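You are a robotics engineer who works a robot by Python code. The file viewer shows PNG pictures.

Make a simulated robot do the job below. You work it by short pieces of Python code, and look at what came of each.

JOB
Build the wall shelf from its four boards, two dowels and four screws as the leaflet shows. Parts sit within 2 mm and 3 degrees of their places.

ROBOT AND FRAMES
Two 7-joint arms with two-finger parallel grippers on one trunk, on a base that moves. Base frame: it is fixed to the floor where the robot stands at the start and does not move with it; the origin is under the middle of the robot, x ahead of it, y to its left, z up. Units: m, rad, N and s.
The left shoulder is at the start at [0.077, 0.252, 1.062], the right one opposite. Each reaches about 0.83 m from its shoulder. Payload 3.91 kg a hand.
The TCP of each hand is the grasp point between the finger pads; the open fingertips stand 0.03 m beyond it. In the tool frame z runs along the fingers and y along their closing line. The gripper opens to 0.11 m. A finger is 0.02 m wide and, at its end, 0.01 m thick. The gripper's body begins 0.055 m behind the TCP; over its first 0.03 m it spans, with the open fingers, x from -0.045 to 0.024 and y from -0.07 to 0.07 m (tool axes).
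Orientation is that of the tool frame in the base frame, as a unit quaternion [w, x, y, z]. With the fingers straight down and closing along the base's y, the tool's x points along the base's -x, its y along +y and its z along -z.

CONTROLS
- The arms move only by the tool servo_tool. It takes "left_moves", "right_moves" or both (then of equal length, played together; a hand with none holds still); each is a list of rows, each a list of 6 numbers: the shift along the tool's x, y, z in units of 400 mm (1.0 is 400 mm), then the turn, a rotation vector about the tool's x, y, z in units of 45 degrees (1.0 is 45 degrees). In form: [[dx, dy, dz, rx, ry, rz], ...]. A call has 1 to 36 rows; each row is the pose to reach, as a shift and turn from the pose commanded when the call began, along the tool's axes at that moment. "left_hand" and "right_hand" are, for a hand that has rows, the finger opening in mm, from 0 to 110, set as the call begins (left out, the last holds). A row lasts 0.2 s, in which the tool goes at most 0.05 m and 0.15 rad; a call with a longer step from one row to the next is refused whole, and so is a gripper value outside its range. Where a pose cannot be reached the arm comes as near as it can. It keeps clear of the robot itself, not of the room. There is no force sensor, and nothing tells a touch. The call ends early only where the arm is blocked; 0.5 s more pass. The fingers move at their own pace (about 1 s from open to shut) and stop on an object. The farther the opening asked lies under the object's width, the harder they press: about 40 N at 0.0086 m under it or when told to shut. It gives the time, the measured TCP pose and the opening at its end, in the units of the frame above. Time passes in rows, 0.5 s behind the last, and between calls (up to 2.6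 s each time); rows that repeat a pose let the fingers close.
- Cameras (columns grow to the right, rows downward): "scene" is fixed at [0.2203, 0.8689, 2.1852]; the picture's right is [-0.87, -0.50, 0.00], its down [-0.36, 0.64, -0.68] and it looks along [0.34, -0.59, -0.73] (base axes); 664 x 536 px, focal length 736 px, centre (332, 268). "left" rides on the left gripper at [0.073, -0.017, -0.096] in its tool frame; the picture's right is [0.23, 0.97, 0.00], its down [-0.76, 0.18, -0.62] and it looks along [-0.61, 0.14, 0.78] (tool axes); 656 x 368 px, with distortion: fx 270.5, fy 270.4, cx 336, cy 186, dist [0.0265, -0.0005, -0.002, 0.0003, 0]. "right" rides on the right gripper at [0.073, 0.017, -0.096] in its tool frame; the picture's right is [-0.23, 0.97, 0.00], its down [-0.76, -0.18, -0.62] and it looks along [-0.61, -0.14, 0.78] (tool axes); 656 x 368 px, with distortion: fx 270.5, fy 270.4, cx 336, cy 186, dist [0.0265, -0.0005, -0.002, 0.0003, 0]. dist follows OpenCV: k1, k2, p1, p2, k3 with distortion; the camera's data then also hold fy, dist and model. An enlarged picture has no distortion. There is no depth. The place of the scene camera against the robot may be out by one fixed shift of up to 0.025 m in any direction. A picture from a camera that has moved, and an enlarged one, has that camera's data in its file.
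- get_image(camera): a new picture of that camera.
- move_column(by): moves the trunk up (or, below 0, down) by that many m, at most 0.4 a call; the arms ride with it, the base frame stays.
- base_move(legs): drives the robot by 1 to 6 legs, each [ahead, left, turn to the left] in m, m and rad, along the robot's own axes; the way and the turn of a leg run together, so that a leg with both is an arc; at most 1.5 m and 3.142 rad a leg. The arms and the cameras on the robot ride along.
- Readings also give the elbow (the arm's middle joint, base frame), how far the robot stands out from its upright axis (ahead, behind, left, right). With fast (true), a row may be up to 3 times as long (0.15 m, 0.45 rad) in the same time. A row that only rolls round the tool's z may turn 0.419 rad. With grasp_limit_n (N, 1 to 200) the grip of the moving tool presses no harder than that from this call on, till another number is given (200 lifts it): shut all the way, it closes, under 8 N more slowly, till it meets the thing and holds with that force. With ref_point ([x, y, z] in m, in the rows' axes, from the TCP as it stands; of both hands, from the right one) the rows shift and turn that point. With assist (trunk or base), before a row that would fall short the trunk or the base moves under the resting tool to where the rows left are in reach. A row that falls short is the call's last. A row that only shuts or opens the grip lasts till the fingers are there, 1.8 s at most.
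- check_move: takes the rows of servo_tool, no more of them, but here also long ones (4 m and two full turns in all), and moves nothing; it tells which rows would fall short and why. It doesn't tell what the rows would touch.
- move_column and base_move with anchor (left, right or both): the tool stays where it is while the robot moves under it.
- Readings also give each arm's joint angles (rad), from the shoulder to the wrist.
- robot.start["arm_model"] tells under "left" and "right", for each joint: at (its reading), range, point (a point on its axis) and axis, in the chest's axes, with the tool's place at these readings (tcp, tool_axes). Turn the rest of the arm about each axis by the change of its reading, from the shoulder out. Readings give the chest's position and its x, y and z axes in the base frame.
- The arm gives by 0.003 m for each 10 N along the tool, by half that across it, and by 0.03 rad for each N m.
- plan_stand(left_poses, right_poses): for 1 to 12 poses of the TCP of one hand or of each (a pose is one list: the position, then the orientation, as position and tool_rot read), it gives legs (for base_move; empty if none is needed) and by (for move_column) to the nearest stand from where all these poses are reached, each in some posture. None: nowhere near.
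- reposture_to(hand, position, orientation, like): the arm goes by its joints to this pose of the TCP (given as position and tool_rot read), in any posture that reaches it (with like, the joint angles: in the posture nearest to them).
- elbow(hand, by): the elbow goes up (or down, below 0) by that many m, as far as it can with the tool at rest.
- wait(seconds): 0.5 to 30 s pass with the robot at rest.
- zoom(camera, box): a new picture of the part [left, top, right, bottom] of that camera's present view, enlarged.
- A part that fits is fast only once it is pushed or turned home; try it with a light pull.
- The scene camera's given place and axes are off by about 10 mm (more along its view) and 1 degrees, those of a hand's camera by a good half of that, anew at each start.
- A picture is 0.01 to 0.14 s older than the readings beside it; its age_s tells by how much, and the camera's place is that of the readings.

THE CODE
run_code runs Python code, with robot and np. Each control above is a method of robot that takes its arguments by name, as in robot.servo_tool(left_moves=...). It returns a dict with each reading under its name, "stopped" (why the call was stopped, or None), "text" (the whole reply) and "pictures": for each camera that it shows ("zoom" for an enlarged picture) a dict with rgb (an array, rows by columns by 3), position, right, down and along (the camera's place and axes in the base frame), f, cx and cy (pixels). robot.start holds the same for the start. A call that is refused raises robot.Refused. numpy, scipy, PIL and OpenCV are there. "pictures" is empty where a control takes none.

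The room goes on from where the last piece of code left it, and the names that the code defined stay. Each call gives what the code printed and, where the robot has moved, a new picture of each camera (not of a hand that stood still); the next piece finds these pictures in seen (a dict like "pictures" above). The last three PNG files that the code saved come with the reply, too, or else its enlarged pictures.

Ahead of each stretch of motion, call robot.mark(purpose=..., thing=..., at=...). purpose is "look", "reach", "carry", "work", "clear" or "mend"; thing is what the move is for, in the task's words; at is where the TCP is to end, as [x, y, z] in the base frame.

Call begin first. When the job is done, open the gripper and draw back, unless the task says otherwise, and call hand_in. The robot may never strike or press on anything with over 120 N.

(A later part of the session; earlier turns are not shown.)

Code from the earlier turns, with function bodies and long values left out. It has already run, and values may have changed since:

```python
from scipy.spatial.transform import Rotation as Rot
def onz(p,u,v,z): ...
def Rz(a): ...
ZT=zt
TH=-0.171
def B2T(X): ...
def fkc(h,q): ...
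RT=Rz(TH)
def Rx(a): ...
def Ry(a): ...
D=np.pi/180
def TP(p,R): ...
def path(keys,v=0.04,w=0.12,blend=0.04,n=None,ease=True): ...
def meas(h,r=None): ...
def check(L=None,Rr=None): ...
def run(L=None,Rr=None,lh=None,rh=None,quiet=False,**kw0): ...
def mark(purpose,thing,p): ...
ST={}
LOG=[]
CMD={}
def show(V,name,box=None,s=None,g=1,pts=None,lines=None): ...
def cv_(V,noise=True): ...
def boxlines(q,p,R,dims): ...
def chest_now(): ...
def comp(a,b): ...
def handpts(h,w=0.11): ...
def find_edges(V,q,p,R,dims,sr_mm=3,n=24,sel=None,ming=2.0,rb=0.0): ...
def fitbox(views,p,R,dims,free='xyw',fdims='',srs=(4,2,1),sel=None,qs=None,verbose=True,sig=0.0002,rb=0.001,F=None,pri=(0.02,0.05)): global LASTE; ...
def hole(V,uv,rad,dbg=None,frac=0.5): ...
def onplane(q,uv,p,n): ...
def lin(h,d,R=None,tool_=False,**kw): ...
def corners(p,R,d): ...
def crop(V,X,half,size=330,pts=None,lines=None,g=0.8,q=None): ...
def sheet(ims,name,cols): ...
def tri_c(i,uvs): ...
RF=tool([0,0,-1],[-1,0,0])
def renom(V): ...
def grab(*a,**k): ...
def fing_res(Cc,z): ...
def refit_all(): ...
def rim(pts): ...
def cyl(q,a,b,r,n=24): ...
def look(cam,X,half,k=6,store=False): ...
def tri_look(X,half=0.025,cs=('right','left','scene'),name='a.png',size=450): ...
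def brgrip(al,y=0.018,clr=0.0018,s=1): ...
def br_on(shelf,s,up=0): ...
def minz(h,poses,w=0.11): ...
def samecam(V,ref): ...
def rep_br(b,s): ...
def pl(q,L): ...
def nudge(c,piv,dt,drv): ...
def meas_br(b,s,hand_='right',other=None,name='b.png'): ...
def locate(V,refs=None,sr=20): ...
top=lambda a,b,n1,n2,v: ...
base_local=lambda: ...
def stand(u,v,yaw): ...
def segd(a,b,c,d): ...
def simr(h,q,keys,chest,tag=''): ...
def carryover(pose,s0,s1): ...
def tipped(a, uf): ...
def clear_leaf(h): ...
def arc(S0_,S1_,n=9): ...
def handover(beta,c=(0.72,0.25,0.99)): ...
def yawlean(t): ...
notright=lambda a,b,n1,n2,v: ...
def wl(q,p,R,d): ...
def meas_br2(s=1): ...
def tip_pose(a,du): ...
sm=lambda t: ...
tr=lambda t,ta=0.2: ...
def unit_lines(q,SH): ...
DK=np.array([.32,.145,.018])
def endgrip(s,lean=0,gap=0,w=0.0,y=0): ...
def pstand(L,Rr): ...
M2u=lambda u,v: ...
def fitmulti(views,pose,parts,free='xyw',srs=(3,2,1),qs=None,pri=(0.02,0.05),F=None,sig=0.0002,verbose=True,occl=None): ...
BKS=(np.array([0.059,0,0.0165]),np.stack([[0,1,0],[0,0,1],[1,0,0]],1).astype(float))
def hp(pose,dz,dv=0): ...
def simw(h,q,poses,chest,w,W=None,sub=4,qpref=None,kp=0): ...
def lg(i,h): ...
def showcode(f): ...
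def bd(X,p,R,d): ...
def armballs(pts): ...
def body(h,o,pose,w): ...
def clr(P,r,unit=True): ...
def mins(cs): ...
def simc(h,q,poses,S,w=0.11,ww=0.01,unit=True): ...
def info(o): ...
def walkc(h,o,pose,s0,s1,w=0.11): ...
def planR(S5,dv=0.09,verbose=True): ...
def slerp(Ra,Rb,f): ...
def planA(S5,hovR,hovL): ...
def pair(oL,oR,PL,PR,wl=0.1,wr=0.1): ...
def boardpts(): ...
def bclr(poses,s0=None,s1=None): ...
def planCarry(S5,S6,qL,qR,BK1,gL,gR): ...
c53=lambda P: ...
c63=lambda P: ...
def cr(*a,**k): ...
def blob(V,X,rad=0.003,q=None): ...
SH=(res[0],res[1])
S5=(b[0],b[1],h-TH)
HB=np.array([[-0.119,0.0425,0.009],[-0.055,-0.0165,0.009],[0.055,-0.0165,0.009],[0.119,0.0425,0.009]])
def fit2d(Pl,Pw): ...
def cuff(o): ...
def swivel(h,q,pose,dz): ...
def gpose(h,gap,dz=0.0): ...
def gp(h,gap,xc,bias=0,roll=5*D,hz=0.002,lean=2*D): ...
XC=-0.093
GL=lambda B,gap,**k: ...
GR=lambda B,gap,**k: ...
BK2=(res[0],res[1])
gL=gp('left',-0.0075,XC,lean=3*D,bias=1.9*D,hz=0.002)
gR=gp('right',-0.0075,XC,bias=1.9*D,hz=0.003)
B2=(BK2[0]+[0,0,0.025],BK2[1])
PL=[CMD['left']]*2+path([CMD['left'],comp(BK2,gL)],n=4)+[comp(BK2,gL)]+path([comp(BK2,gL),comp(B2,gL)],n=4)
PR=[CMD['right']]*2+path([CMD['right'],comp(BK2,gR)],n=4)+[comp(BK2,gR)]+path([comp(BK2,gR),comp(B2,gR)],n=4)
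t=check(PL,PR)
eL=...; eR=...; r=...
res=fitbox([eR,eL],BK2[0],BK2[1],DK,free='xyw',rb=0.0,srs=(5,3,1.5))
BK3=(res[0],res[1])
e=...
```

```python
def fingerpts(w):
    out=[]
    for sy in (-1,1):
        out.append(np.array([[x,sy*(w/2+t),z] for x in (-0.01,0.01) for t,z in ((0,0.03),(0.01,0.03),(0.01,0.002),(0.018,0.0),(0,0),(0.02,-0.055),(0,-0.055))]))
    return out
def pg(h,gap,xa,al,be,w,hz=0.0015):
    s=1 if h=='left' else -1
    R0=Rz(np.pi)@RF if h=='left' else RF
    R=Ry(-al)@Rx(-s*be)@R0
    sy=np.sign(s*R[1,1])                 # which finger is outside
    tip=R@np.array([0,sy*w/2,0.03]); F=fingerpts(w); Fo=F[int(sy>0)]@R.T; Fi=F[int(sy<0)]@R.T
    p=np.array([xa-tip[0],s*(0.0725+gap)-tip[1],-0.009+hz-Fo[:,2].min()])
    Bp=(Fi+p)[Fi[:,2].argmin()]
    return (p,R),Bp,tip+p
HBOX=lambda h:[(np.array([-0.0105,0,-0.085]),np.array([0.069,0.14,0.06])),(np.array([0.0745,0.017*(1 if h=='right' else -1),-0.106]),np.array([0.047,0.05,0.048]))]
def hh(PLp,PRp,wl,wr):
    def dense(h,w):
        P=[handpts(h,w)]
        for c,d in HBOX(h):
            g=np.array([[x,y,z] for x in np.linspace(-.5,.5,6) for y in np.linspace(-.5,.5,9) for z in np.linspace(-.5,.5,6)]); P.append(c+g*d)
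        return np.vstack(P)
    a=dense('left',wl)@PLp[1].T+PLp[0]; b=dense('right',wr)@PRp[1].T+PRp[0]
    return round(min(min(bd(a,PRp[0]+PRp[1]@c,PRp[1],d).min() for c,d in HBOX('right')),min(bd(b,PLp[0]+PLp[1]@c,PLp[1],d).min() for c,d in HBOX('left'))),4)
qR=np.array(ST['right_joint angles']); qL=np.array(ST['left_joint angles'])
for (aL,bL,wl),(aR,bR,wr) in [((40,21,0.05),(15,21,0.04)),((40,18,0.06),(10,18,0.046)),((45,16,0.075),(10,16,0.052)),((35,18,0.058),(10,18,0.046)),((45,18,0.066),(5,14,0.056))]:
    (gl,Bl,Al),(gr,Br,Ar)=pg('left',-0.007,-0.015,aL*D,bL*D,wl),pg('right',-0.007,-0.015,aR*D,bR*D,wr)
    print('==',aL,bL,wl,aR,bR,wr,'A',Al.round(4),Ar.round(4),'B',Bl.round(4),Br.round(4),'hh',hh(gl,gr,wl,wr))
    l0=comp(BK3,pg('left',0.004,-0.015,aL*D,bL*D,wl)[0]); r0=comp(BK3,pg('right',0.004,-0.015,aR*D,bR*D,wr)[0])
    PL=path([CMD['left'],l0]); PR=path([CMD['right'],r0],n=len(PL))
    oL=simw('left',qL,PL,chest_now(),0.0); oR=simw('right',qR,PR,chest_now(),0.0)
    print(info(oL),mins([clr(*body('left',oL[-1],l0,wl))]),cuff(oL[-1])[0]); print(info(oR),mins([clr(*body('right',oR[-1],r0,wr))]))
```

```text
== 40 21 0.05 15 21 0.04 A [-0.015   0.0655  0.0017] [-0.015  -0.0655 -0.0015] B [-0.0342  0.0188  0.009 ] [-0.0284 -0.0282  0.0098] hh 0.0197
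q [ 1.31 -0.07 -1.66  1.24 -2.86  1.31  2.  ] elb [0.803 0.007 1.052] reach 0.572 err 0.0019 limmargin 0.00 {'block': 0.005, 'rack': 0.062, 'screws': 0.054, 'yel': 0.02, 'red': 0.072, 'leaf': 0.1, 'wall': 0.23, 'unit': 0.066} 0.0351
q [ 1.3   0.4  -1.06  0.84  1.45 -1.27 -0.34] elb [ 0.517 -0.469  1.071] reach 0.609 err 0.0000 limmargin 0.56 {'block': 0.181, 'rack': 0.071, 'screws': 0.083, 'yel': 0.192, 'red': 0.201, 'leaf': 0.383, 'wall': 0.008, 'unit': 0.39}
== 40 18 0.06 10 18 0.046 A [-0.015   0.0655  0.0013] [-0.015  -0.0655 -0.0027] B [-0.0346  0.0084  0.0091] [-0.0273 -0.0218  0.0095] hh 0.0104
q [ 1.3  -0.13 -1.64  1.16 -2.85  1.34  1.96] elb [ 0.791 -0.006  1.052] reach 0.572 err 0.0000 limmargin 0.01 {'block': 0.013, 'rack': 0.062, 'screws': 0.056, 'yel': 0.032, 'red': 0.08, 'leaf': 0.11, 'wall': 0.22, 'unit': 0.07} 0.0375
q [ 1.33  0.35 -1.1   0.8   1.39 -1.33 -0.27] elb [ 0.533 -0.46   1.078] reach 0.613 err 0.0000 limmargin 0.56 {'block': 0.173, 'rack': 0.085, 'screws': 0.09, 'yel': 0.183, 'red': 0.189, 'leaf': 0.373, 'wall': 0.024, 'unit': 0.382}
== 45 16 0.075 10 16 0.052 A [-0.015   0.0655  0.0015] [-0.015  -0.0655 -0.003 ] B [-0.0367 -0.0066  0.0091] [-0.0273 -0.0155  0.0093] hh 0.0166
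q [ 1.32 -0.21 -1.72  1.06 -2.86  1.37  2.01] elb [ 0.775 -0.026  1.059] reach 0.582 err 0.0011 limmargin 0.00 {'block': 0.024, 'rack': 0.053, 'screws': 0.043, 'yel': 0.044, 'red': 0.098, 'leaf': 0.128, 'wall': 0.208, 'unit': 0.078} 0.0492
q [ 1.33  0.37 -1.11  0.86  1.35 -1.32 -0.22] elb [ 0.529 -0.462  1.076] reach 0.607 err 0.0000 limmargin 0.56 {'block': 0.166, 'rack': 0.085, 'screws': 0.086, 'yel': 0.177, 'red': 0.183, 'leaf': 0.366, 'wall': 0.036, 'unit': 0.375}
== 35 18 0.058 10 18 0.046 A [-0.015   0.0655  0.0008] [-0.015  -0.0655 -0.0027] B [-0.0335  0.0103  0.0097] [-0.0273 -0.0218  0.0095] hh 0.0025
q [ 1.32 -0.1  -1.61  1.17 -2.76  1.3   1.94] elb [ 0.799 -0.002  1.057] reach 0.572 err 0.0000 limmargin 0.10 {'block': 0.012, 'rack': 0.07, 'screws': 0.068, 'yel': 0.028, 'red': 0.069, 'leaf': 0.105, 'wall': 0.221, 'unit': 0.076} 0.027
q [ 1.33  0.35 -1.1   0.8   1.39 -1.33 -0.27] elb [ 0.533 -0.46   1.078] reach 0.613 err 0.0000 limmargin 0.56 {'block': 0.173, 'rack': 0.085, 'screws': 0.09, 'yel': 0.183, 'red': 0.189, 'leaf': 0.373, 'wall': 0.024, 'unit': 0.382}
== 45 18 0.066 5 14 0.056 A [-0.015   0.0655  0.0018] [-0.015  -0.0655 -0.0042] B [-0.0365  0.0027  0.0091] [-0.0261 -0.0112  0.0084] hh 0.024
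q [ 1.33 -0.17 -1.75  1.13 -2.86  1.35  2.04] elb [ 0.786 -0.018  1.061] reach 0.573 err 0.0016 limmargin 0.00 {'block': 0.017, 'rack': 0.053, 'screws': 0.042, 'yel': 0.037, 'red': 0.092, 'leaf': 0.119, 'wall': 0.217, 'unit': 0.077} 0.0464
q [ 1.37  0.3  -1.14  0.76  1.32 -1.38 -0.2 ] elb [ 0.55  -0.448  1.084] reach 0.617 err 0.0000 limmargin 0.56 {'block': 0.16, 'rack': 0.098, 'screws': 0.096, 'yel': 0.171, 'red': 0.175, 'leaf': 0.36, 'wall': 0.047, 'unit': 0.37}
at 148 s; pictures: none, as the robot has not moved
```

```python
GP={'left':(38*D,18*D,0.058),'right':(8*D,17*D,0.047)}
def G(h,gap,xa=-0.015,hz=0.0015): return pg(h,gap,xa,*GP[h],hz=hz)[0]
for h in GP: print(h,[np.round(x,4) for x in pg(h,-0.007,-0.015,*GP[h])[1:]])
print('hh',hh(G('left',-0.007),G('right',-0.007),0.058,0.047))
BT=comp(SH,BKS); yawT=np.arctan2(BT[1][1,0],BT[1][0,0])
l0=comp(BK3,G('left',0.004)); r0=comp(BK3,G('right',0.004))
def fullplan(S6,dzE,back=0.04,zc=1.035,show_=True):
    q_=swivel('left',qL,CMD['left'],dzE)
    PL=path([CMD['left'],l0]); PR=path([CMD['right'],r0],n=len(PL))
    oL=simw('left',q_,PL,chest_now(),0.0); oR=simw('right',qR,PR,chest_now(),0.0)
    print('grip L',info(oL[-1:]),mins([clr(*body('left',oL[-1],l0,0.058))]))
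    gl,gr=G('left',0),G('right',0)
    hv6=(np.r_[BT[0][:2],zc]-back*np.array([np.cos(S6[2]+TH),np.sin(S6[2]+TH),0]),Rz(yawT)); hv5=carryover(hv6,S6,S5)
    Bs=path([BK3,(BK3[0]+RT@[0,0.0,0.10],BK3[1]),(BK3[0]+RT@[-0.01,0.02,zc-0.812],BK3[1]),hv5],v=0.035,w=0.11)
    PL=[comp(b,gl) for b in Bs]; PR=[comp(b,gr) for b in Bs]
    oL,c=simc('left',oL[-1][0],PL,S5,0.058,ww=0); print('liftL',len(PL),info(oL),c)
    oR,c=simc('right',oR[-1][0],PR,S5,0.047,ww=0); print('liftR',info(oR),c)
    print(' pair',pair(oL,oR,PL,PR,0.058,0.047).min(),'board',bclr(Bs))
    print(' walk board',bclr([carryover(hv5,S5,s) for s in arc(S5,S6,20)]))
    print(' WL',walkc('left',oL[-1],PL[-1],S5,S6,0.058)); print(' WR',walkc('right',oR[-1],PR[-1],S5,S6,0.047))
    Bs=path([hv6,(BT[0]+0.03*BT[1][:,2],BT[1]),BT])
    PL=[comp(b,gl) for b in Bs]; PR=[comp(b,gr) for b in Bs]
    oL,c=simc('left',oL[-1][0],PL,S6,0.058,ww=0); print('placeL',info(oL),c)
    oR,c=simc('right',oR[-1][0],PR,S6,0.047,ww=0); print('placeR',info(oR),c)
    print(' pair',pair(oL,oR,PL,PR,0.058,0.047).min())
for S6 in [(0.30,-0.10,30*D),(0.26,-0.05,20*D),(0.33,-0.20,42*D)]:
    print('==',S6); fullplan(S6,0.08)
```

```text
left [array([-0.0339,  0.0103,  0.0091]), array([-0.015 ,  0.0655,  0.0011])]
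right [array([-0.0268, -0.0206,  0.009 ]), array([-0.015 , -0.0655, -0.0032])]
hh 0.0103
== (0.3, -0.1, 0.5235987755982988)
grip L q [ 1.74 -0.3  -2.3   1.17 -2.24  1.03  2.4 ] elb [ 0.793 -0.061  1.171] reach 0.567 err 0.0000 limmargin 0.11 {'block': 0.012, 'rack': 0.066, 'screws': 0.061, 'yel': 0.03, 'red': 0.075, 'leaf': 0.165, 'wall': 0.221, 'unit': 0.156}
liftL 13 q [ 2.28 -0.19 -1.94  1.79 -1.7   1.62  2.84] elb [ 0.798 -0.035  1.346] reach 0.563 err 0.0000 limmargin 0.11 {'block': 0.016, 'rack': 0.071, 'screws': 0.067, 'yel': 0.032, 'red': 0.077, 'leaf': 0.167, 'wall': 0.217, 'unit': 0.164}
liftR q [ 1.58  0.4  -1.06  1.44  1.57 -1.8  -0.03] elb [ 0.547 -0.488  1.151] reach 0.608 err 0.0000 limmargin 0.21 {'block': 0.169, 'rack': 0.097, 'screws': 0.099, 'yel': 0.085, 'red': 0.142, 'leaf': 0.293, 'wall': 0.033, 'unit': 0.294}
 pair 0.017 board {'block': 0.079, 'rack': 0.006, 'screws': 0.018, 'yel': 0.029, 'red': 0.029, 'leaf': 0.104, 'wall': 0.139, 'unit': 0.191}
 walk board {'block': 0.156, 'rack': 0.203, 'screws': 0.18, 'yel': 0.03, 'red': 0.03, 'leaf': 0.001, 'wall': 0.205, 'unit': 0.125}
 WL {'block': 0.166, 'rack': 0.214, 'screws': 0.201, 'yel': 0.073, 'red': 0.141, 'leaf': 0.18, 'wall': 0.292, 'unit': 0.132}
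 WR {'block': 0.157, 'rack': 0.237, 'screws': 0.224, 'yel': 0.031, 'red': 0.06, 'leaf': 0.077, 'wall': 0.064, 'unit': 0.128}
placeL q [ 2.   -0.26 -2.19  1.65 -2.03  1.48  3.  ] elb [0.532 0.194 1.253] reach 0.479 err 0.0000 limmargin 0.00 {'block': 0.217, 'rack': 0.279, 'screws': 0.279, 'yel': 0.222, 'red': 0.275, 'leaf': 0.153, 'wall': 0.5, 'unit': 0.026}
placeR q [ 1.45  0.35 -1.19  1.29  1.34 -1.58 -0.2 ] elb [ 0.761 -0.228  1.108] reach 0.548 err 0.0000 limmargin 0.22 {'block': 0.17, 'rack': 0.219, 'screws': 0.203, 'yel': 0.069, 'red': 0.131, 'leaf': 0.06, 'wall': 0.251, 'unit': 0.018}
 pair 0.017
== (0.26, -0.05, 0.3490658503988659)
grip L q [ 1.74 -0.3  -2.3   1.17 -2.24  1.03  2.4 ] elb [ 0.793 -0.061  1.171] reach 0.567 err 0.0000 limmargin 0.11 {'block': 0.012, 'rack': 0.066, 'screws': 0.061, 'yel': 0.03, 'red': 0.075, 'leaf': 0.165, 'wall': 0.221, 'unit': 0.156}
liftL 15 q [ 2.25 -0.18 -1.96  1.69 -1.64  1.66  2.88] elb [ 0.804 -0.033  1.339] reach 0.563 err 0.0000 limmargin 0.11 {'block': 0.016, 'rack': 0.07, 'screws': 0.067, 'yel': 0.033, 'red': 0.077, 'leaf': 0.167, 'wall': 0.217, 'unit': 0.164}
liftR q [ 1.64  0.23 -1.1   1.17  1.55 -1.83 -0.29] elb [ 0.589 -0.449  1.168] reach 0.608 err 0.0000 limmargin 0.18 {'block': 0.169, 'rack': 0.097, 'screws': 0.098, 'yel': 0.068, 'red': 0.104, 'leaf': 0.265, 'wall': 0.033, 'unit': 0.288}
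 pair 0.017 board {'block': 0.079, 'rack': 0.006, 'screws': 0.018, 'yel': 0.029, 'red': 0.028, 'leaf': 0.077, 'wall': 0.139, 'unit': 0.185}
 walk board {'block': 0.156, 'rack': 0.203, 'screws': 0.18, 'yel': 0.03, 'red': 0.03, 'leaf': -0.001, 'wall': 0.203, 'unit': 0.125}
 WL {'block': 0.161, 'rack': 0.221, 'screws': 0.209, 'yel': 0.06, 'red': 0.124, 'leaf': 0.173, 'wall': 0.285, 'unit': 0.131}
 WR {'block': 0.157, 'rack': 0.256, 'screws': 0.243, 'yel': 0.035, 'red': 0.045, 'leaf': 0.07, 'wall': 0.103, 'unit': 0.127}
placeL q [ 1.96 -0.24 -2.18  1.53 -1.97  1.54  3.  ] elb [0.54  0.206 1.242] reach 0.503 err 0.0000 limmargin 0.00 {'block': 0.217, 'rack': 0.279, 'screws': 0.279, 'yel': 0.222, 'red': 0.275, 'leaf': 0.153, 'wall': 0.506, 'unit': 0.026}
placeR q [ 1.52  0.17 -1.22  1.    1.36 -1.59 -0.46] elb [ 0.688 -0.196  1.125] reach 0.590 err 0.0000 limmargin 0.19 {'block': 0.207, 'rack': 0.237, 'screws': 0.22, 'yel': 0.128, 'red': 0.189, 'leaf': 0.06, 'wall': 0.277, 'unit': 0.018}
 pair 0.017
== (0.33, -0.2, 0.7330382858376184)
grip L q [ 1.74 -0.3  -2.3   1.17 -2.24  1.03  2.4 ] elb [ 0.793 -0.061  1.171] reach 0.567 err 0.0000 limmargin 0.11 {'block': 0.012, 'rack': 0.066, 'screws': 0.061, 'yel': 0.03, 'red': 0.075, 'leaf': 0.165, 'wall': 0.221, 'unit': 0.156}
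liftL 12 q [ 2.29 -0.11 -1.97  1.85 -1.83  1.49  2.68] elb [ 0.815 -0.014  1.352] reach 0.563 err 0.0000 limmargin 0.11 {'block': 0.016, 'rack': 0.07, 'screws': 0.067, 'yel': 0.032, 'red': 0.077, 'leaf': 0.167, 'wall': 0.217, 'unit': 0.163}
liftR q [ 1.56  0.44 -1.04  1.46  1.54 -1.76  0.13] elb [ 0.534 -0.498  1.149] reach 0.608 err 0.0000 limmargin 0.25 {'block': 0.169, 'rack': 0.097, 'screws': 0.098, 'yel': 0.097, 'red': 0.144, 'leaf': 0.305, 'wall': 0.033, 'unit': 0.313}
 pair 0.017 board {'block': 0.079, 'rack': 0.006, 'screws': 0.018, 'yel': 0.03, 'red': 0.029, 'leaf': 0.133, 'wall': 0.139, 'unit': 0.222}
 walk board {'block': 0.156, 'rack': 0.203, 'screws': 0.181, 'yel': 0.03, 'red': 0.03, 'leaf': -0.003, 'wall': 0.21, 'unit': 0.125}
 WL {'block': 0.159, 'rack': 0.221, 'screws': 0.209, 'yel': 0.06, 'red': 0.122, 'leaf': 0.164, 'wall': 0.295, 'unit': 0.128}
 WR {'block': 0.157, 'rack': 0.236, 'screws': 0.223, 'yel': 0.033, 'red': 0.046, 'leaf': 0.067, 'wall': 0.054, 'unit': 0.129}
placeL q [ 2.03 -0.19 -2.23  1.71 -2.17  1.34  2.88] elb [0.484 0.159 1.261] reach 0.467 err 0.0000 limmargin 0.12 {'block': 0.217, 'rack': 0.279, 'screws': 0.279, 'yel': 0.222, 'red': 0.275, 'leaf': 0.153, 'wall': 0.494, 'unit': 0.026}
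placeR q [ 1.45  0.38 -1.17  1.28  1.32 -1.55 -0.03] elb [ 0.812 -0.238  1.109] reach 0.549 err 0.0000 limmargin 0.26 {'block': 0.166, 'rack': 0.231, 'screws': 0.217, 'yel': 0.046, 'red': 0.093, 'leaf': 0.06, 'wall': 0.188, 'unit': 0.018}
 pair 0.017
at 148 s; pictures: none, as the robot has not moved
```

```python
def pg(h,gap,xa,al,be,w,hz=0.0015):
    s=1 if h=='left' else -1
    R=Ry(-al)@Rx(-s*be)@RF
    sy=np.sign(s*R[1,1])
    tip=R@np.array([0,sy*w/2,0.03]); F=fingerpts(w); Fo=F[int(sy>0)]@R.T; Fi=F[int(sy<0)]@R.T
    p=np.array([xa-tip[0],s*(0.0725+gap)-tip[1],-0.009+hz-Fo[:,2].min()])
    Bp=(Fi+p)[Fi[:,2].argmin()]
    return (p,R),Bp,tip+p
def wfor(al,be,hz=0.0015,clear=0.0025): return (0.018+clear-hz)/(np.sin(be)*np.cos(al))-0.01
def withload(g,A,N,s):
    F=np.array([0,s*N,0.]); p,R=g; Ft=R.T@F
    dp=R@(Ft*np.array([0.15,0.15,0.3])*1e-3); dr=0.031*np.cross(A-p,F)
    return (p-dp,Rot.from_rotvec(-dr).as_matrix()@R)
XA=-0.004
qLs={dz:swivel('left',qL,CMD['left'],dz) for dz in (0.04,)}
for aL,bL,aR,bR in [(28,18,8,17),(32,19,5,17),(35,20,5,17),(35,21,0,17),(35,22,5,19),(38,21,5,18),(38,23,8,19)]:
    wl,wr=wfor(aL*D,bL*D),wfor(aR*D,bR*D)
    (gl,Bl,Al),(gr,Br,Ar)=pg('left',0,XA,aL*D,bL*D,wl),pg('right',0,XA,aR*D,bR*D,wr)
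    print('==',aL,bL,aR,bR,'w',round(wl,4),round(wr,4),'B',Bl.round(4),Br.round(4),'hh',hh(gl,gr,wl,wr),hh(withload(gl,Al,45,1),withload(gr,Ar,45,-1),wl,wr))
    l0=comp(BK3,pg('left',0.003,XA,aL*D,bL*D,wl)[0]); r0=comp(BK3,pg('right',0.003,XA,aR*D,bR*D,wr)[0])
    PL=path([CMD['left'],l0]); PR=path([CMD['right'],r0],n=len(PL))
    oL=simw('left',qLs[0.04],PL,chest_now(),0.0); oR=simw('right',qR,PR,chest_now(),0.0)
    print(info(oL[-1:]),mins([clr(*body('left',oL[-1],l0,wl))]),cuff(oL[-1])[0],'cam-board',bd(handpts('left',wl)[-60:]@l0[1].T+l0[0],BK3[0],BK3[1],DK).min().round(3)); print(info(oR),mins([clr(*body('right',oR[-1],r0,wr))])['wall'])
```

```text
== 28 18 8 17 w 0.0596 0.0556 B [-0.0215  0.0158  0.0115] [-0.0162 -0.0193  0.0115] hh 0.0082 0.002
q [ 1.77 -0.23 -2.27  1.14 -2.06  0.88 -0.89] elb [ 0.81  -0.049  1.18 ] reach 0.572 err 0.0000 limmargin 0.17 {'block': 0.014, 'rack': 0.046, 'screws': 0.038, 'yel': 0.02, 'red': 0.062, 'leaf': 0.154, 'wall': 0.22, 'unit': 0.163} 0.028 cam-board 0.048
q [ 1.37  0.28 -1.11  0.7   1.37 -1.35 -0.28] elb [ 0.554 -0.445  1.086] reach 0.622 err 0.0000 limmargin 0.56 0.034
== 32 19 5 17 w 0.0588 0.0552 B [-0.0226  0.0169  0.0115] [-0.0154 -0.0197  0.0115] hh 0.0124 0.006
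q [ 1.78 -0.26 -2.32  1.17 -2.13  0.9  -0.79] elb [ 0.804 -0.055  1.184] reach 0.568 err 0.0000 limmargin 0.14 {'block': 0.012, 'rack': 0.036, 'screws': 0.031, 'yel': 0.018, 'red': 0.066, 'leaf': 0.161, 'wall': 0.222, 'unit': 0.162} 0.0319 cam-board 0.04
q [ 1.41  0.22 -1.13  0.57  1.37 -1.38 -0.32] elb [ 0.572 -0.43   1.094] reach 0.631 err 0.0000 limmargin 0.53 0.034
== 35 20 5 17 w 0.0578 0.0552 B [-0.0235  0.0182  0.0115] [-0.0154 -0.0197  0.0115] hh 0.0157 0.0098
q [ 1.79 -0.28 -2.36  1.19 -2.19  0.91 -0.72] elb [ 0.8   -0.059  1.186] reach 0.564 err 0.0000 limmargin 0.12 {'block': 0.01, 'rack': 0.029, 'screws': 0.024, 'yel': 0.016, 'red': 0.069, 'leaf': 0.167, 'wall': 0.224, 'unit': 0.16} 0.035 cam-board 0.035
q [ 1.41  0.22 -1.13  0.57  1.37 -1.38 -0.32] elb [ 0.572 -0.43   1.094] reach 0.631 err 0.0000 limmargin 0.53 0.034
== 35 21 0 17 w 0.0547 0.055 B [-0.0234  0.0214  0.0115] [ 0.006  -0.0199  0.0115] hh 0.0205 0.0144
q [ 1.8  -0.27 -2.37  1.21 -2.22  0.9  -0.69] elb [ 0.802 -0.057  1.188] reach 0.560 err 0.0000 limmargin 0.13 {'block': 0.008, 'rack': 0.028, 'screws': 0.024, 'yel': 0.013, 'red': 0.067, 'leaf': 0.165, 'wall': 0.228, 'unit': 0.159} 0.0351 cam-board 0.037
q [ 1.55 -0.1  -1.14  0.03  1.39 -1.39 -0.63] elb [ 0.636 -0.347  1.141] reach 0.643 err 0.0534 limmargin 0.00 0.034
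== 35 22 5 19 w 0.0519 0.0486 B [-0.0233  0.0244  0.0115] [-0.0153 -0.0266  0.0115] hh 0.0284 0.0216
q [ 1.81 -0.26 -2.38  1.24 -2.24  0.89 -0.66] elb [ 0.805 -0.055  1.19 ] reach 0.557 err 0.0000 limmargin 0.14 {'block': 0.005, 'rack': 0.028, 'screws': 0.025, 'yel': 0.01, 'red': 0.065, 'leaf': 0.164, 'wall': 0.231, 'unit': 0.157} 0.0355 cam-board 0.039
q [ 1.43  0.18 -1.12  0.45  1.41 -1.39 -0.4 ] elb [ 0.581 -0.422  1.101] reach 0.637 err 0.0000 limmargin 0.41 0.022
== 38 21 5 18 w 0.0573 0.0517 B [-0.0245  0.019   0.0115] [-0.0154 -0.0233  0.0115] hh 0.0223 0.016
q [ 1.8  -0.31 -2.4   1.21 -2.24  0.93 -0.65] elb [ 0.794 -0.063  1.188] reach 0.561 err 0.0000 limmargin 0.10 {'block': 0.009, 'rack': 0.022, 'screws': 0.019, 'yel': 0.014, 'red': 0.071, 'leaf': 0.172, 'wall': 0.226, 'unit': 0.159} 0.0384 cam-board 0.031
q [ 1.42  0.2  -1.12  0.51  1.39 -1.39 -0.36] elb [ 0.576 -0.427  1.097] reach 0.634 err 0.0000 limmargin 0.48 0.028
== 38 23 8 19 w 0.0517 0.0489 B [-0.0243  0.0249  0.0115] [-0.0161 -0.0262  0.0115] hh 0.0304 0.0236
q [ 1.82 -0.29 -2.42  1.25 -2.3   0.91 -0.59] elb [ 0.799 -0.06   1.192] reach 0.554 err 0.0000 limmargin 0.11 {'block': 0.004, 'rack': 0.022, 'screws': 0.019, 'yel': 0.008, 'red': 0.068, 'leaf': 0.169, 'wall': 0.232, 'unit': 0.154} 0.0381 cam-board 0.035
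q [ 1.38  0.26 -1.1   0.61  1.41 -1.36 -0.35] elb [ 0.561 -0.44   1.089] reach 0.628 err 0.0000 limmargin 0.55 0.022
at 148 s; pictures: none, as the robot has not moved
```

```python
GP={'left':(35*D,20*D,0.058),'right':(8*D,18*D,0.052)}
SG={'left':1,'right':-1}
def G(h,gap=0.0,N=0.0,dz=0.0):
    g,Bp,A=pg(h,gap,XA,*GP[h],hz=0.0015+dz)
    return withload(g,A,N,SG[h]) if N else g
l0=comp(BK3,G('left',0.004)); r0=comp(BK3,G('right',0.004))
KR=[CMD['right'],(r0[0]+RT@[-0.025,-0.002,0.035],slerp(CMD['right'][1],r0[1],0.85)),(r0[0]+[0,0,0.016],r0[1]),r0]
KL=[CMD['left'],TP((0.775,-0.315,0.895),RT.T@slerp(CMD['left'][1],l0[1],0.25)),(l0[0]+RT@[-0.05,0.005,0.05],slerp(CMD['left'][1],l0[1],0.9)),(l0[0]+RT@[-0.008,0.001,0.016],l0[1]),l0]
n=max(len(path(KL,w=0.13)),len(path(KR,w=0.13)))+2
PL=path(KL,n=n,blend=0.02); PR=path(KR,n=n,blend=0.02)
oL,c=simc('left',qL,PL,S5,0.07,ww=0.0); print(n,info(oL),c,[cuff(a)[0] for a in oL[-6:]])
oR,c=simc('right',qR,PR,S5,0.07,ww=0.0); print(info(oR),c)
print(pair(oL,oR,PL,PR,0.058,0.052)); print([hh(a,b,0.058,0.052) for a,b in zip(PL,PR)])
for h,P in (('left',PL),('right',PR)):
    print(h,[round(float(bd(handpts(h,GP[h][2] if i>4 else 0.11)@p[1].T+p[0],BK3[0],BK3[1],DK).min()),3) for i,p in enumerate(P)])
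B2=(BK3[0]+[0,0,0.012],BK3[1])
print(check(PL+[comp(BK3,G('left',N=45)),comp(B2,G('left',N=45))],PR+[comp(BK3,G('right',N=45)),comp(B2,G('right',N=45))]))
```

```text
18 q [ 1.7  -0.19 -2.18  1.22 -2.33  1.02 -0.81] elb [ 0.817 -0.041  1.158] reach 0.568 err 0.0000 limmargin 0.20 {'block': 0.009, 'rack': 0.029, 'screws': 0.024, 'yel': 0.014, 'red': 0.068, 'leaf': 0.113, 'wall': 0.201, 'unit': 0.14} [np.float64(0.0808), np.float64(0.0802), np.float64(0.0765), np.float64(0.0509), np.float64(0.0316), np.float64(0.0255)]
q [ 1.37  0.29 -1.11  0.69  1.39 -1.35 -0.29] elb [ 0.555 -0.45   1.084] reach 0.622 err 0.0000 limmargin 0.53 {'block': 0.162, 'rack': 0.031, 'screws': 0.061, 'yel': 0.17, 'red': 0.183, 'leaf': 0.366, 'wall': 0.026, 'unit': 0.369}
[0.028 0.029 0.031 0.034 0.026 0.031 0.044 0.038 0.034 0.039 0.043 0.047 0.045 0.046 0.044 0.038 0.031 0.03 ]
[np.float64(0.0261), np.float64(0.0257), np.float64(0.0281), np.float64(0.0241), np.float64(0.0177), np.float64(0.0272), np.float64(0.0422), np.float64(0.0364), np.float64(0.0302), np.float64(0.036), np.float64(0.0416), np.float64(0.0443), np.float64(0.0447), np.float64(0.0439), np.float64(0.044), np.float64(0.0333), np.float64(0.0266), np.float64(0.0252)]
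left [0.01, 0.017, 0.029, 0.041, 0.051, 0.047, 0.046, 0.044, 0.043, 0.042, 0.04, 0.039, 0.038, 0.037, 0.034, 0.015, 0.005, 0.003]
right [0.01, 0.011, 0.012, 0.013, 0.014, 0.016, 0.017, 0.018, 0.02, 0.021, 0.022, 0.022, 0.023, 0.023, 0.017, 0.009, 0.004, 0.002]
every row is in reach
at 148 s; pictures: scene
```

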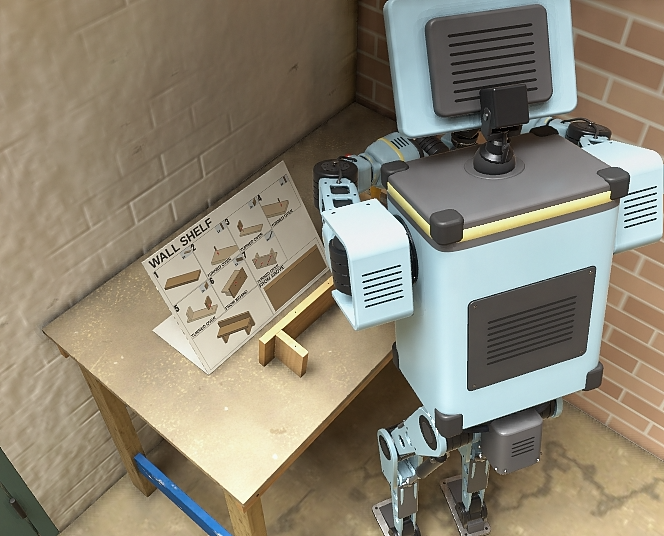

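```python
AP=(PL,PR); qLg,qRg=oL[-1][0],oR[-1][0]
def fullplan(S6,qLg,qRg,B0,back=0.04,zc=1.035,dyaw=0):
    gl,gr=G('left'),G('right')
    hv6=(np.r_[BT[0][:2],zc]-back*np.array([np.cos(S6[2]+TH),np.sin(S6[2]+TH),0]),Rz(yawT+dyaw)); hv5=carryover(hv6,S6,S5)
    Bs=path([B0,(np.r_[B0[0][:2],0.90],B0[1]),(np.r_[B0[0][:2],zc-0.003]+RT@[-0.03,0.0,0],B0[1]),hv5],v=0.035,w=0.11)
    PL=[comp(b,gl) for b in Bs]; PR=[comp(b,gr) for b in Bs]
    oL,c=simc('left',qLg,PL,S5,0.058,ww=0); print('liftL',len(PL),info(oL),c)
    oR,c=simc('right',qRg,PR,S5,0.052,ww=0); print('liftR',info(oR),c)
    print(' pair',pair(oL,oR,PL,PR,0.058,0.052).min(),'board',bclr(Bs))
    print(' walk board',bclr([carryover(hv5,S5,s) for s in arc(S5,S6,20)]))
    print(' WL',walkc('left',oL[-1],PL[-1],S5,S6,0.058)); print(' WR',walkc('right',oR[-1],PR[-1],S5,S6,0.052))
    B2_=path([hv6,(BT[0]+0.03*BT[1][:,2],BT[1]),BT])
    PL=[comp(b,gl) for b in B2_]; PR=[comp(b,gr) for b in B2_]
    oL,c=simc('left',oL[-1][0],PL,S6,0.058,ww=0); print('placeL',info(oL),c)
    oR,c=simc('right',oR[-1][0],PR,S6,0.052,ww=0); print('placeR',info(oR),c)
    print(' pair',pair(oL,oR,PL,PR,0.058,0.052).min())
    return Bs,B2_
for S6,bk in [((0.31,0.0,10*D),0.05),((0.33,0.05,5*D),0.03),((0.34,0.10,0*D),0.02)]:
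    print('==',S6); Bs,B2_=fullplan(S6,qLg,qRg,BK3,back=bk)
    Bl=[BK3]+Bs[2::3]+[Bs[-1]]+[carryover(b,S6,S5) for b in (B2_[len(B2_)//2],B2_[-1])]
    print(check(AP[0][1::2]+[comp(b,G('left',N=45)) for b in Bl],AP[1][1::2]+[comp(b,G('right',N=45)) for b in Bl]))
```

```text
== (0.31, 0.0, 0.17453292519943295)
liftL 17 q [ 2.17 -0.03 -1.83  2.   -1.62  1.85  0.09] elb [ 0.841 -0.     1.32 ] reach 0.560 err 0.0000 limmargin 0.16 {'block': 0.014, 'rack': 0.035, 'screws': 0.03, 'yel': 0.019, 'red': 0.07, 'leaf': 0.141, 'wall': 0.221, 'unit': 0.15}
liftR q [ 1.62  0.13 -1.13  1.33  1.58 -1.84 -0.2 ] elb [ 0.608 -0.42   1.158] reach 0.618 err 0.0000 limmargin 0.17 {'block': 0.157, 'rack': 0.102, 'screws': 0.105, 'yel': 0.032, 'red': 0.071, 'leaf': 0.205, 'wall': 0.031, 'unit': 0.212}
 pair 0.024 board {'block': 0.079, 'rack': 0.006, 'screws': 0.018, 'yel': 0.028, 'red': 0.028, 'leaf': 0.052, 'wall': 0.139, 'unit': 0.13}
 walk board {'block': 0.156, 'rack': 0.203, 'screws': 0.181, 'yel': 0.03, 'red': 0.051, 'leaf': 0.024, 'wall': 0.273, 'unit': 0.125}
 WL {'block': 0.178, 'rack': 0.241, 'screws': 0.234, 'yel': 0.085, 'red': 0.156, 'leaf': 0.193, 'wall': 0.342, 'unit': 0.135}
 WR {'block': 0.157, 'rack': 0.252, 'screws': 0.239, 'yel': 0.031, 'red': 0.068, 'leaf': 0.088, 'wall': 0.132, 'unit': 0.126}
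placeL q [ 1.95 -0.11 -2.13  1.82 -1.97  1.68  0.17] elb [0.634 0.246 1.24 ] reach 0.440 err 0.0000 limmargin 0.17 {'block': 0.195, 'rack': 0.254, 'screws': 0.256, 'yel': 0.216, 'red': 0.282, 'leaf': 0.155, 'wall': 0.532, 'unit': 0.028}
placeR q [ 1.5   0.09 -1.26  1.13  1.37 -1.61 -0.42] elb [ 0.7   -0.191  1.117] reach 0.572 err 0.0000 limmargin 0.18 {'block': 0.197, 'rack': 0.23, 'screws': 0.213, 'yel': 0.119, 'red': 0.183, 'leaf': 0.06, 'wall': 0.31, 'unit': 0.02}
 pair 0.024
every row is in reach
== (0.33, 0.05, 0.08726646259971647)
liftL 17 q [ 2.15 -0.08 -1.82  1.93 -1.57  1.88  0.16] elb [ 0.832 -0.015  1.315] reach 0.560 err 0.0000 limmargin 0.13 {'block': 0.014, 'rack': 0.036, 'screws': 0.03, 'yel': 0.019, 'red': 0.07, 'leaf': 0.141, 'wall': 0.221, 'unit': 0.15}
liftR q [ 1.61  0.13 -1.14  1.35  1.6  -1.86 -0.27] elb [ 0.607 -0.421  1.157] reach 0.618 err 0.0000 limmargin 0.14 {'block': 0.157, 'rack': 0.103, 'screws': 0.106, 'yel': 0.032, 'red': 0.077, 'leaf': 0.206, 'wall': 0.031, 'unit': 0.211}
 pair 0.024 board {'block': 0.079, 'rack': 0.006, 'screws': 0.018, 'yel': 0.028, 'red': 0.028, 'leaf': 0.057, 'wall': 0.139, 'unit': 0.126}
 walk board {'block': 0.156, 'rack': 0.203, 'screws': 0.18, 'yel': 0.03, 'red': 0.062, 'leaf': 0.035, 'wall': 0.267, 'unit': 0.125}
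 WL {'block': 0.182, 'rack': 0.236, 'screws': 0.228, 'yel': 0.093, 'red': 0.166, 'leaf': 0.196, 'wall': 0.326, 'unit': 0.135}
 WR {'block': 0.157, 'rack': 0.248, 'screws': 0.237, 'yel': 0.031, 'red': 0.075, 'leaf': 0.086, 'wall': 0.131, 'unit': 0.129}
placeL q [ 1.94 -0.18 -2.12  1.81 -1.87  1.72  0.28] elb [0.671 0.244 1.236] reach 0.444 err 0.0000 limmargin 0.14 {'block': 0.195, 'rack': 0.254, 'screws': 0.256, 'yel': 0.216, 'red': 0.282, 'leaf': 0.155, 'wall': 0.538, 'unit': 0.028}
placeR q [ 1.47  0.14 -1.27  1.28  1.37 -1.64 -0.41] elb [ 0.7   -0.19   1.108] reach 0.550 err 0.0000 limmargin 0.16 {'block': 0.19, 'rack': 0.222, 'screws': 0.206, 'yel': 0.114, 'red': 0.18, 'leaf': 0.06, 'wall': 0.354, 'unit': 0.02}
 pair 0.024
every row is in reach
== (0.34, 0.1, 0.0)
liftL 18 q [ 2.14 -0.14 -1.81  1.84 -1.52  1.91  0.21] elb [ 0.82  -0.03   1.308] reach 0.560 err 0.0000 limmargin 0.10 {'block': 0.014, 'rack': 0.036, 'screws': 0.03, 'yel': 0.019, 'red': 0.07, 'leaf': 0.141, 'wall': 0.221, 'unit': 0.15}
liftR q [ 1.62  0.14 -1.14  1.35  1.61 -1.89 -0.35] elb [ 0.606 -0.423  1.158] reach 0.618 err 0.0000 limmargin 0.12 {'block': 0.157, 'rack': 0.103, 'screws': 0.105, 'yel': 0.032, 'red': 0.082, 'leaf': 0.21, 'wall': 0.031, 'unit': 0.215}
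 pair 0.022 board {'block': 0.079, 'rack': 0.006, 'screws': 0.018, 'yel': 0.028, 'red': 0.028, 'leaf': 0.063, 'wall': 0.139, 'unit': 0.125}
 walk board {'block': 0.156, 'rack': 0.203, 'screws': 0.18, 'yel': 0.03, 'red': 0.07, 'leaf': 0.05, 'wall': 0.256, 'unit': 0.125}
 WL {'block': 0.183, 'rack': 0.229, 'screws': 0.218, 'yel': 0.099, 'red': 0.174, 'leaf': 0.2, 'wall': 0.304, 'unit': 0.135}
 WR {'block': 0.157, 'rack': 0.244, 'screws': 0.232, 'yel': 0.031, 'red': 0.08, 'leaf': 0.088, 'wall': 0.129, 'unit': 0.131}
placeL q [ 1.92 -0.25 -2.1   1.73 -1.8   1.75  0.34] elb [0.69  0.242 1.231] reach 0.461 err 0.0000 limmargin 0.11 {'block': 0.195, 'rack': 0.254, 'screws': 0.256, 'yel': 0.216, 'red': 0.282, 'leaf': 0.155, 'wall': 0.54, 'unit': 0.028}
placeR q [ 1.46  0.16 -1.27  1.34  1.38 -1.66 -0.46] elb [ 0.685 -0.181  1.105] reach 0.539 err 0.0000 limmargin 0.13 {'block': 0.193, 'rack': 0.221, 'screws': 0.206, 'yel': 0.124, 'red': 0.189, 'leaf': 0.06, 'wall': 0.369, 'unit': 0.02}
 pair 0.016
every row is in reach
at 148 s; pictures: scene
```

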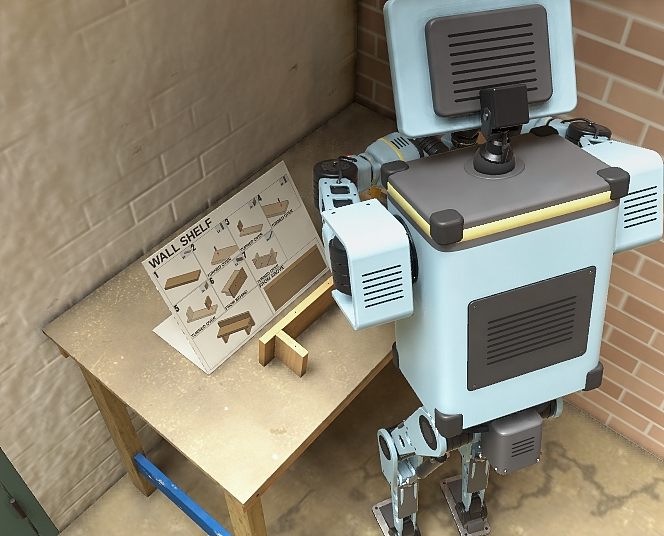

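```python
mark('mend','back board',AP[1][-1][0]); r=run(AP[0],AP[1],lh=58,rh=52)
cR=grab('right',k=4); cL=grab('left',k=4)
res=fitbox([cR,cL],BK3[0],BK3[1],DK,free='xyw',rb=0.0,srs=(4,2,1))
for V,n in ((cR,'a.png'),(cL,'b.png')):
    q=cv_(V); show(V,n,lines=boxlines(q,res[0],res[1],DK),g=0.6)
```

```text
left T [ 0.8521 -0.3528  0.8417] err mm [ 0.7 -0.8  0.5] deg [ 0.04  0.01 -0.01] w 0.0577 q [1.698, -0.188, -2.173, 1.204, -2.33, 1.025, -0.824] elb [ 0.818 -0.038  1.158]
right T [ 0.8696 -0.4713  0.8426] err mm [-0.2  1.   0.5] deg [ 0.1  -0.14  0.17] w 0.0517 q [1.375, 0.272, -1.093, 0.663, 1.379, -1.36, -0.314] elb [ 0.557 -0.443  1.086]
fit [ 0.8762 -0.412   0.8089] rv deg [0.   0.   0.66] dims [320. 145.  18.] n [11, 59] med mm 0.156 moved [-1.84 -0.89 -2.  ] sd [0.25 0.06 0.59]
a.png origin (0, 0) scale 0.5335
b.png origin (0, 0) scale 0.5335
at 152 s; pictures: scene, right, left, a.png, b.png
```

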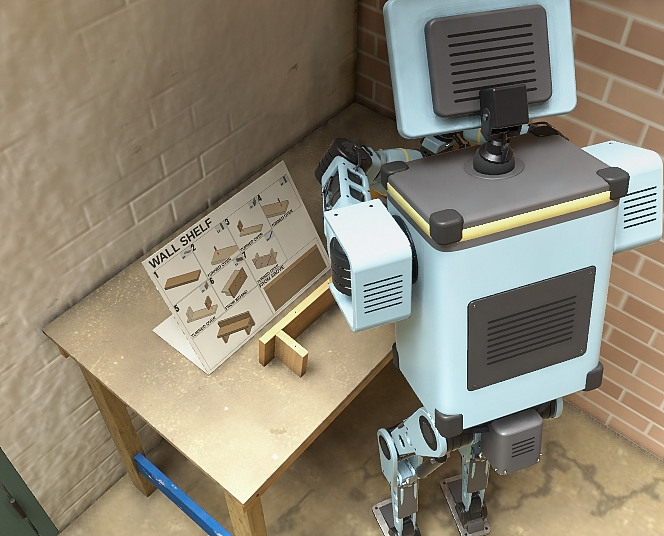

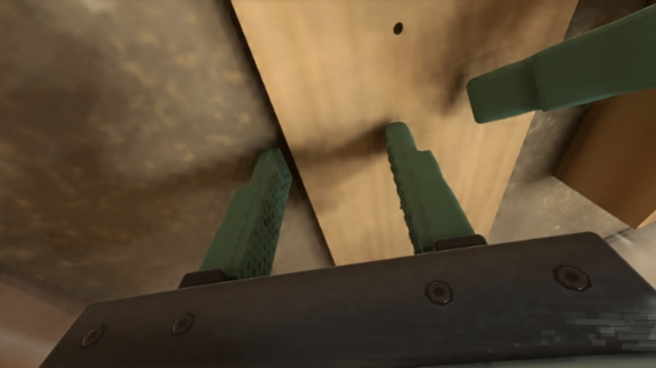

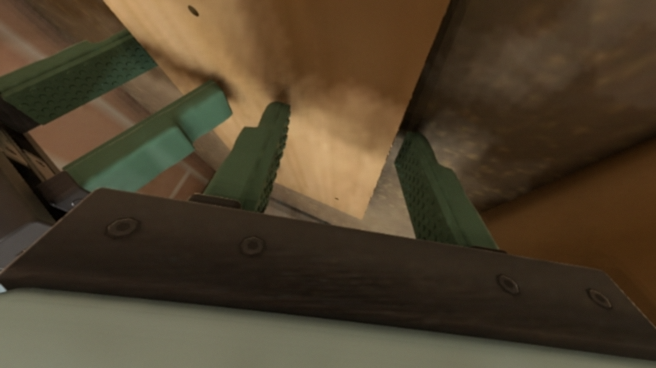

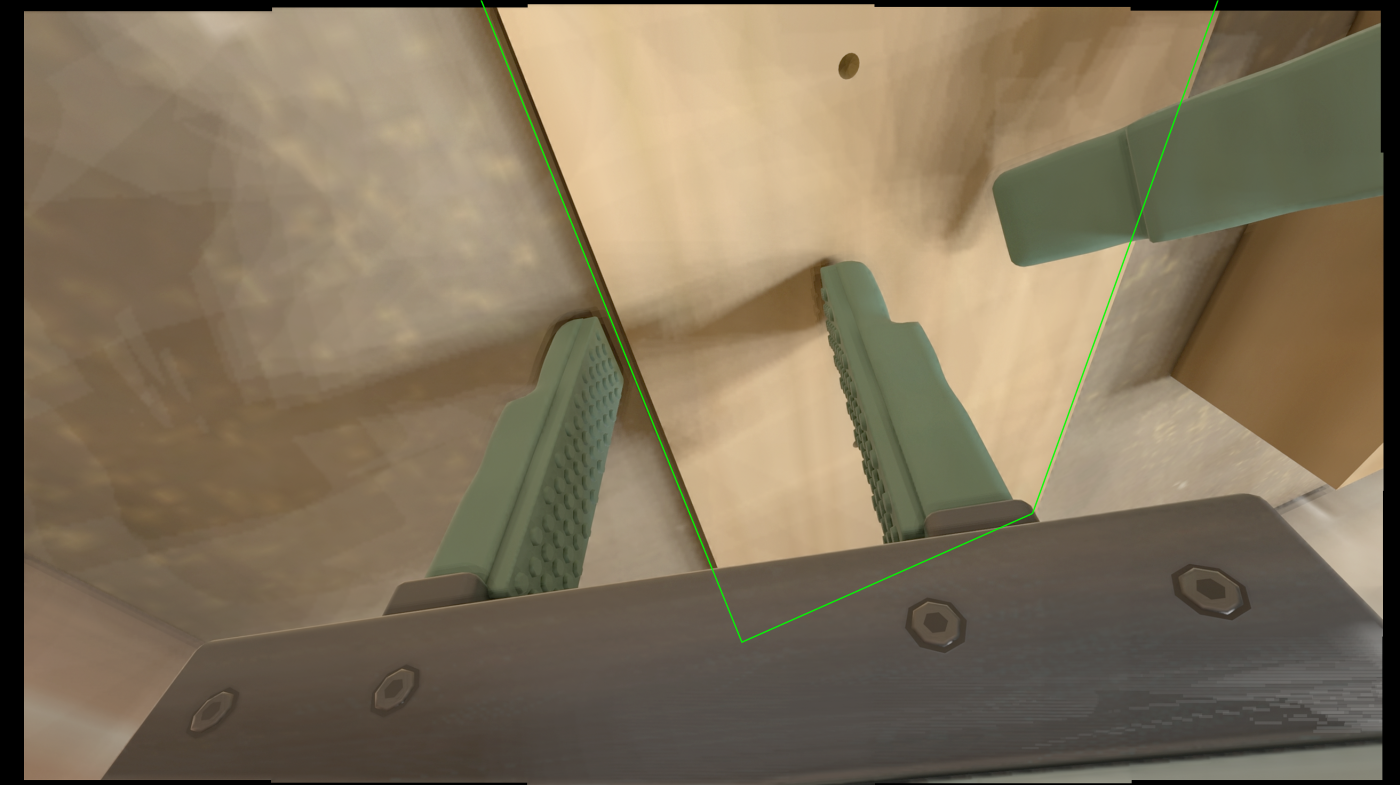

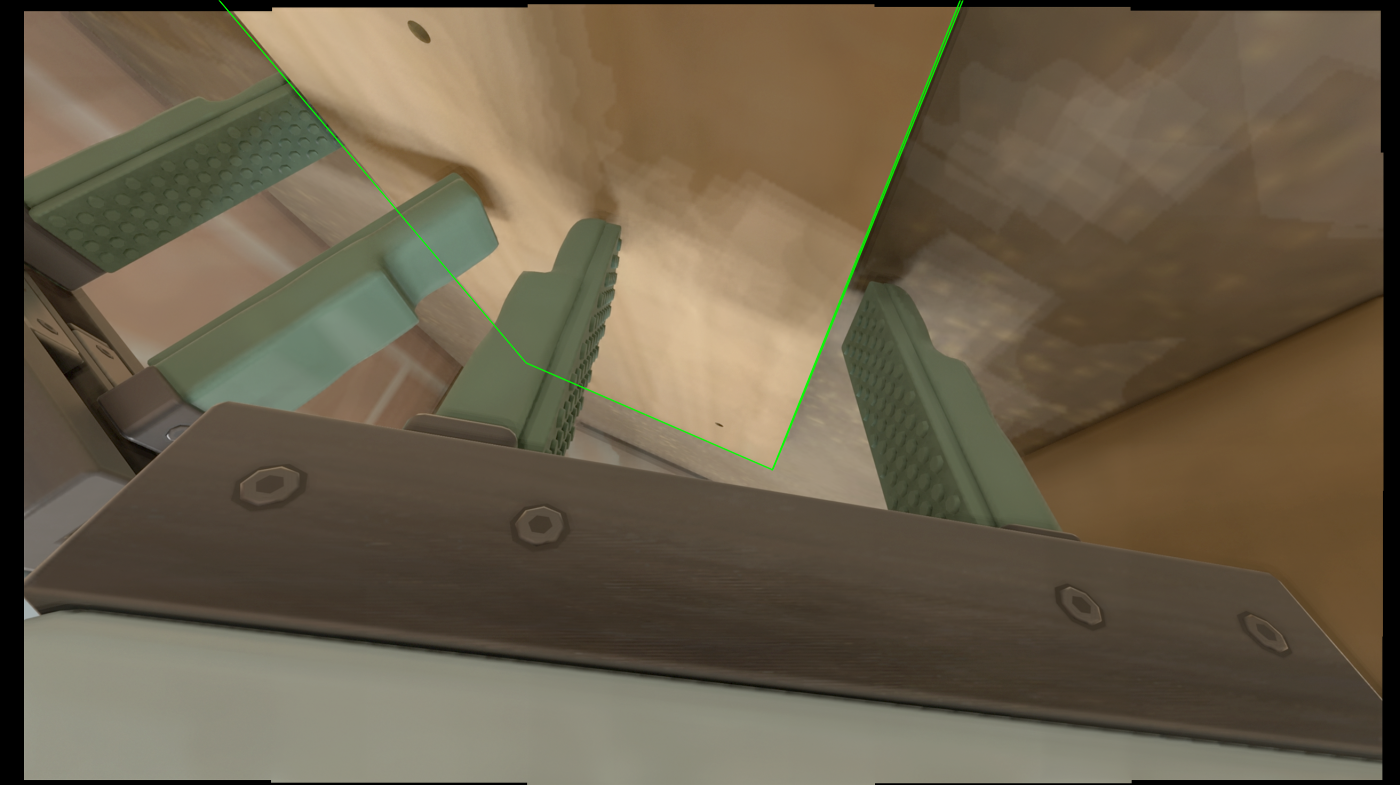

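```python
BK3=((BK3[0]*2+res[0])/3,slerp(BK3[1],res[1],0.33))
GN=lambda h,N:G(h,gap=-0.8e-4*N,N=N)
B2=(BK3[0]+[0,0,0.010],BK3[1])
P={h:path([CMD[h],comp(BK3,G(h,0.0))],n=2)+path([comp(BK3,G(h,0.0)),comp(BK3,GN(h,25))],n=2)+[comp(BK3,GN(h,25))]+path([comp(BK3,GN(h,25)),comp(B2,GN(h,25))],n=3) for h in SG}
t=check(P['left'],P['right']); print(t)
if t.startswith('every'):
    mark('carry','back board',P['right'][-1][0]); r=run(P['left'],P['right'])
    eR=grab('right',k=4); eL=grab('left',k=4)
    for h in SG: print(h,'vs design mm',((meas(h)[0]-comp(B2,G(h))[0])@RT*1e3).round(1),'deg',(Rot.from_matrix(meas(h)[1]@comp(B2,G(h))[1].T).as_rotvec()@RT/D).round(2))
    res=fitbox([eR,eL],B2[0]-[0,0,0.001],B2[1],DK,free='xyzrpw',rb=0.0,srs=(4,2,1))
    print((corners(res[0],res[1],DK)@RT).round(4))
    for V,n in ((eR,'a.png'),(eL,'b.png')):
        q=cv_(V); show(V,n,lines=boxlines(q,res[0],res[1],DK),g=0.6)
```

```text
every row is in reach
left T [ 0.8524 -0.3575  0.8482] err mm [ 0.8  5.  -2. ] deg [0.99 0.18 0.48] w 0.0595 q [1.669, -0.173, -2.108, 1.192, -2.365, 1.045, -0.876] elb [ 0.817 -0.036  1.146]
right T [ 0.8688 -0.4691  0.8506] err mm [-0.3 -6.6 -0.4] deg [-1.25 -0.08 -0.35] w 0.0534 q [1.372, 0.291, -1.086, 0.716, 1.374, -1.374, -0.278] elb [ 0.551 -0.451  1.088]
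left vs design mm [ 1.5 -1.2 -3. ] deg [-0.4   0.16 -0.49]
right vs design mm [-0.3 -0.5 -1.5] deg [ 0.36 -0.07 -0.12]
fit [ 0.881  -0.4126  0.8156] rv deg [0.11 0.2  0.34] dims [320. 145.  18.] n [18, 35] med mm 0.015 moved [ 3.61 -1.15 -2.29  1.93  3.51 -7.  ] sd [1.06 0.04 0.06 0.91 1.52 0.68]
[[ 0.7214 -0.486   0.807 ]
 [ 0.7215 -0.486   0.825 ]
 [ 0.7206 -0.341   0.8073]
 [ 0.7206 -0.341   0.8253]
 [ 1.0414 -0.4841  0.8059]
 [ 1.0415 -0.4841  0.8239]
 [ 1.0405 -0.3391  0.8062]
 [ 1.0406 -0.3391  0.8242]]
a.png origin (0, 0) scale 0.5335
b.png origin (0, 0) scale 0.5335
at 154 s; pictures: scene, right, left, a.png, b.png
```

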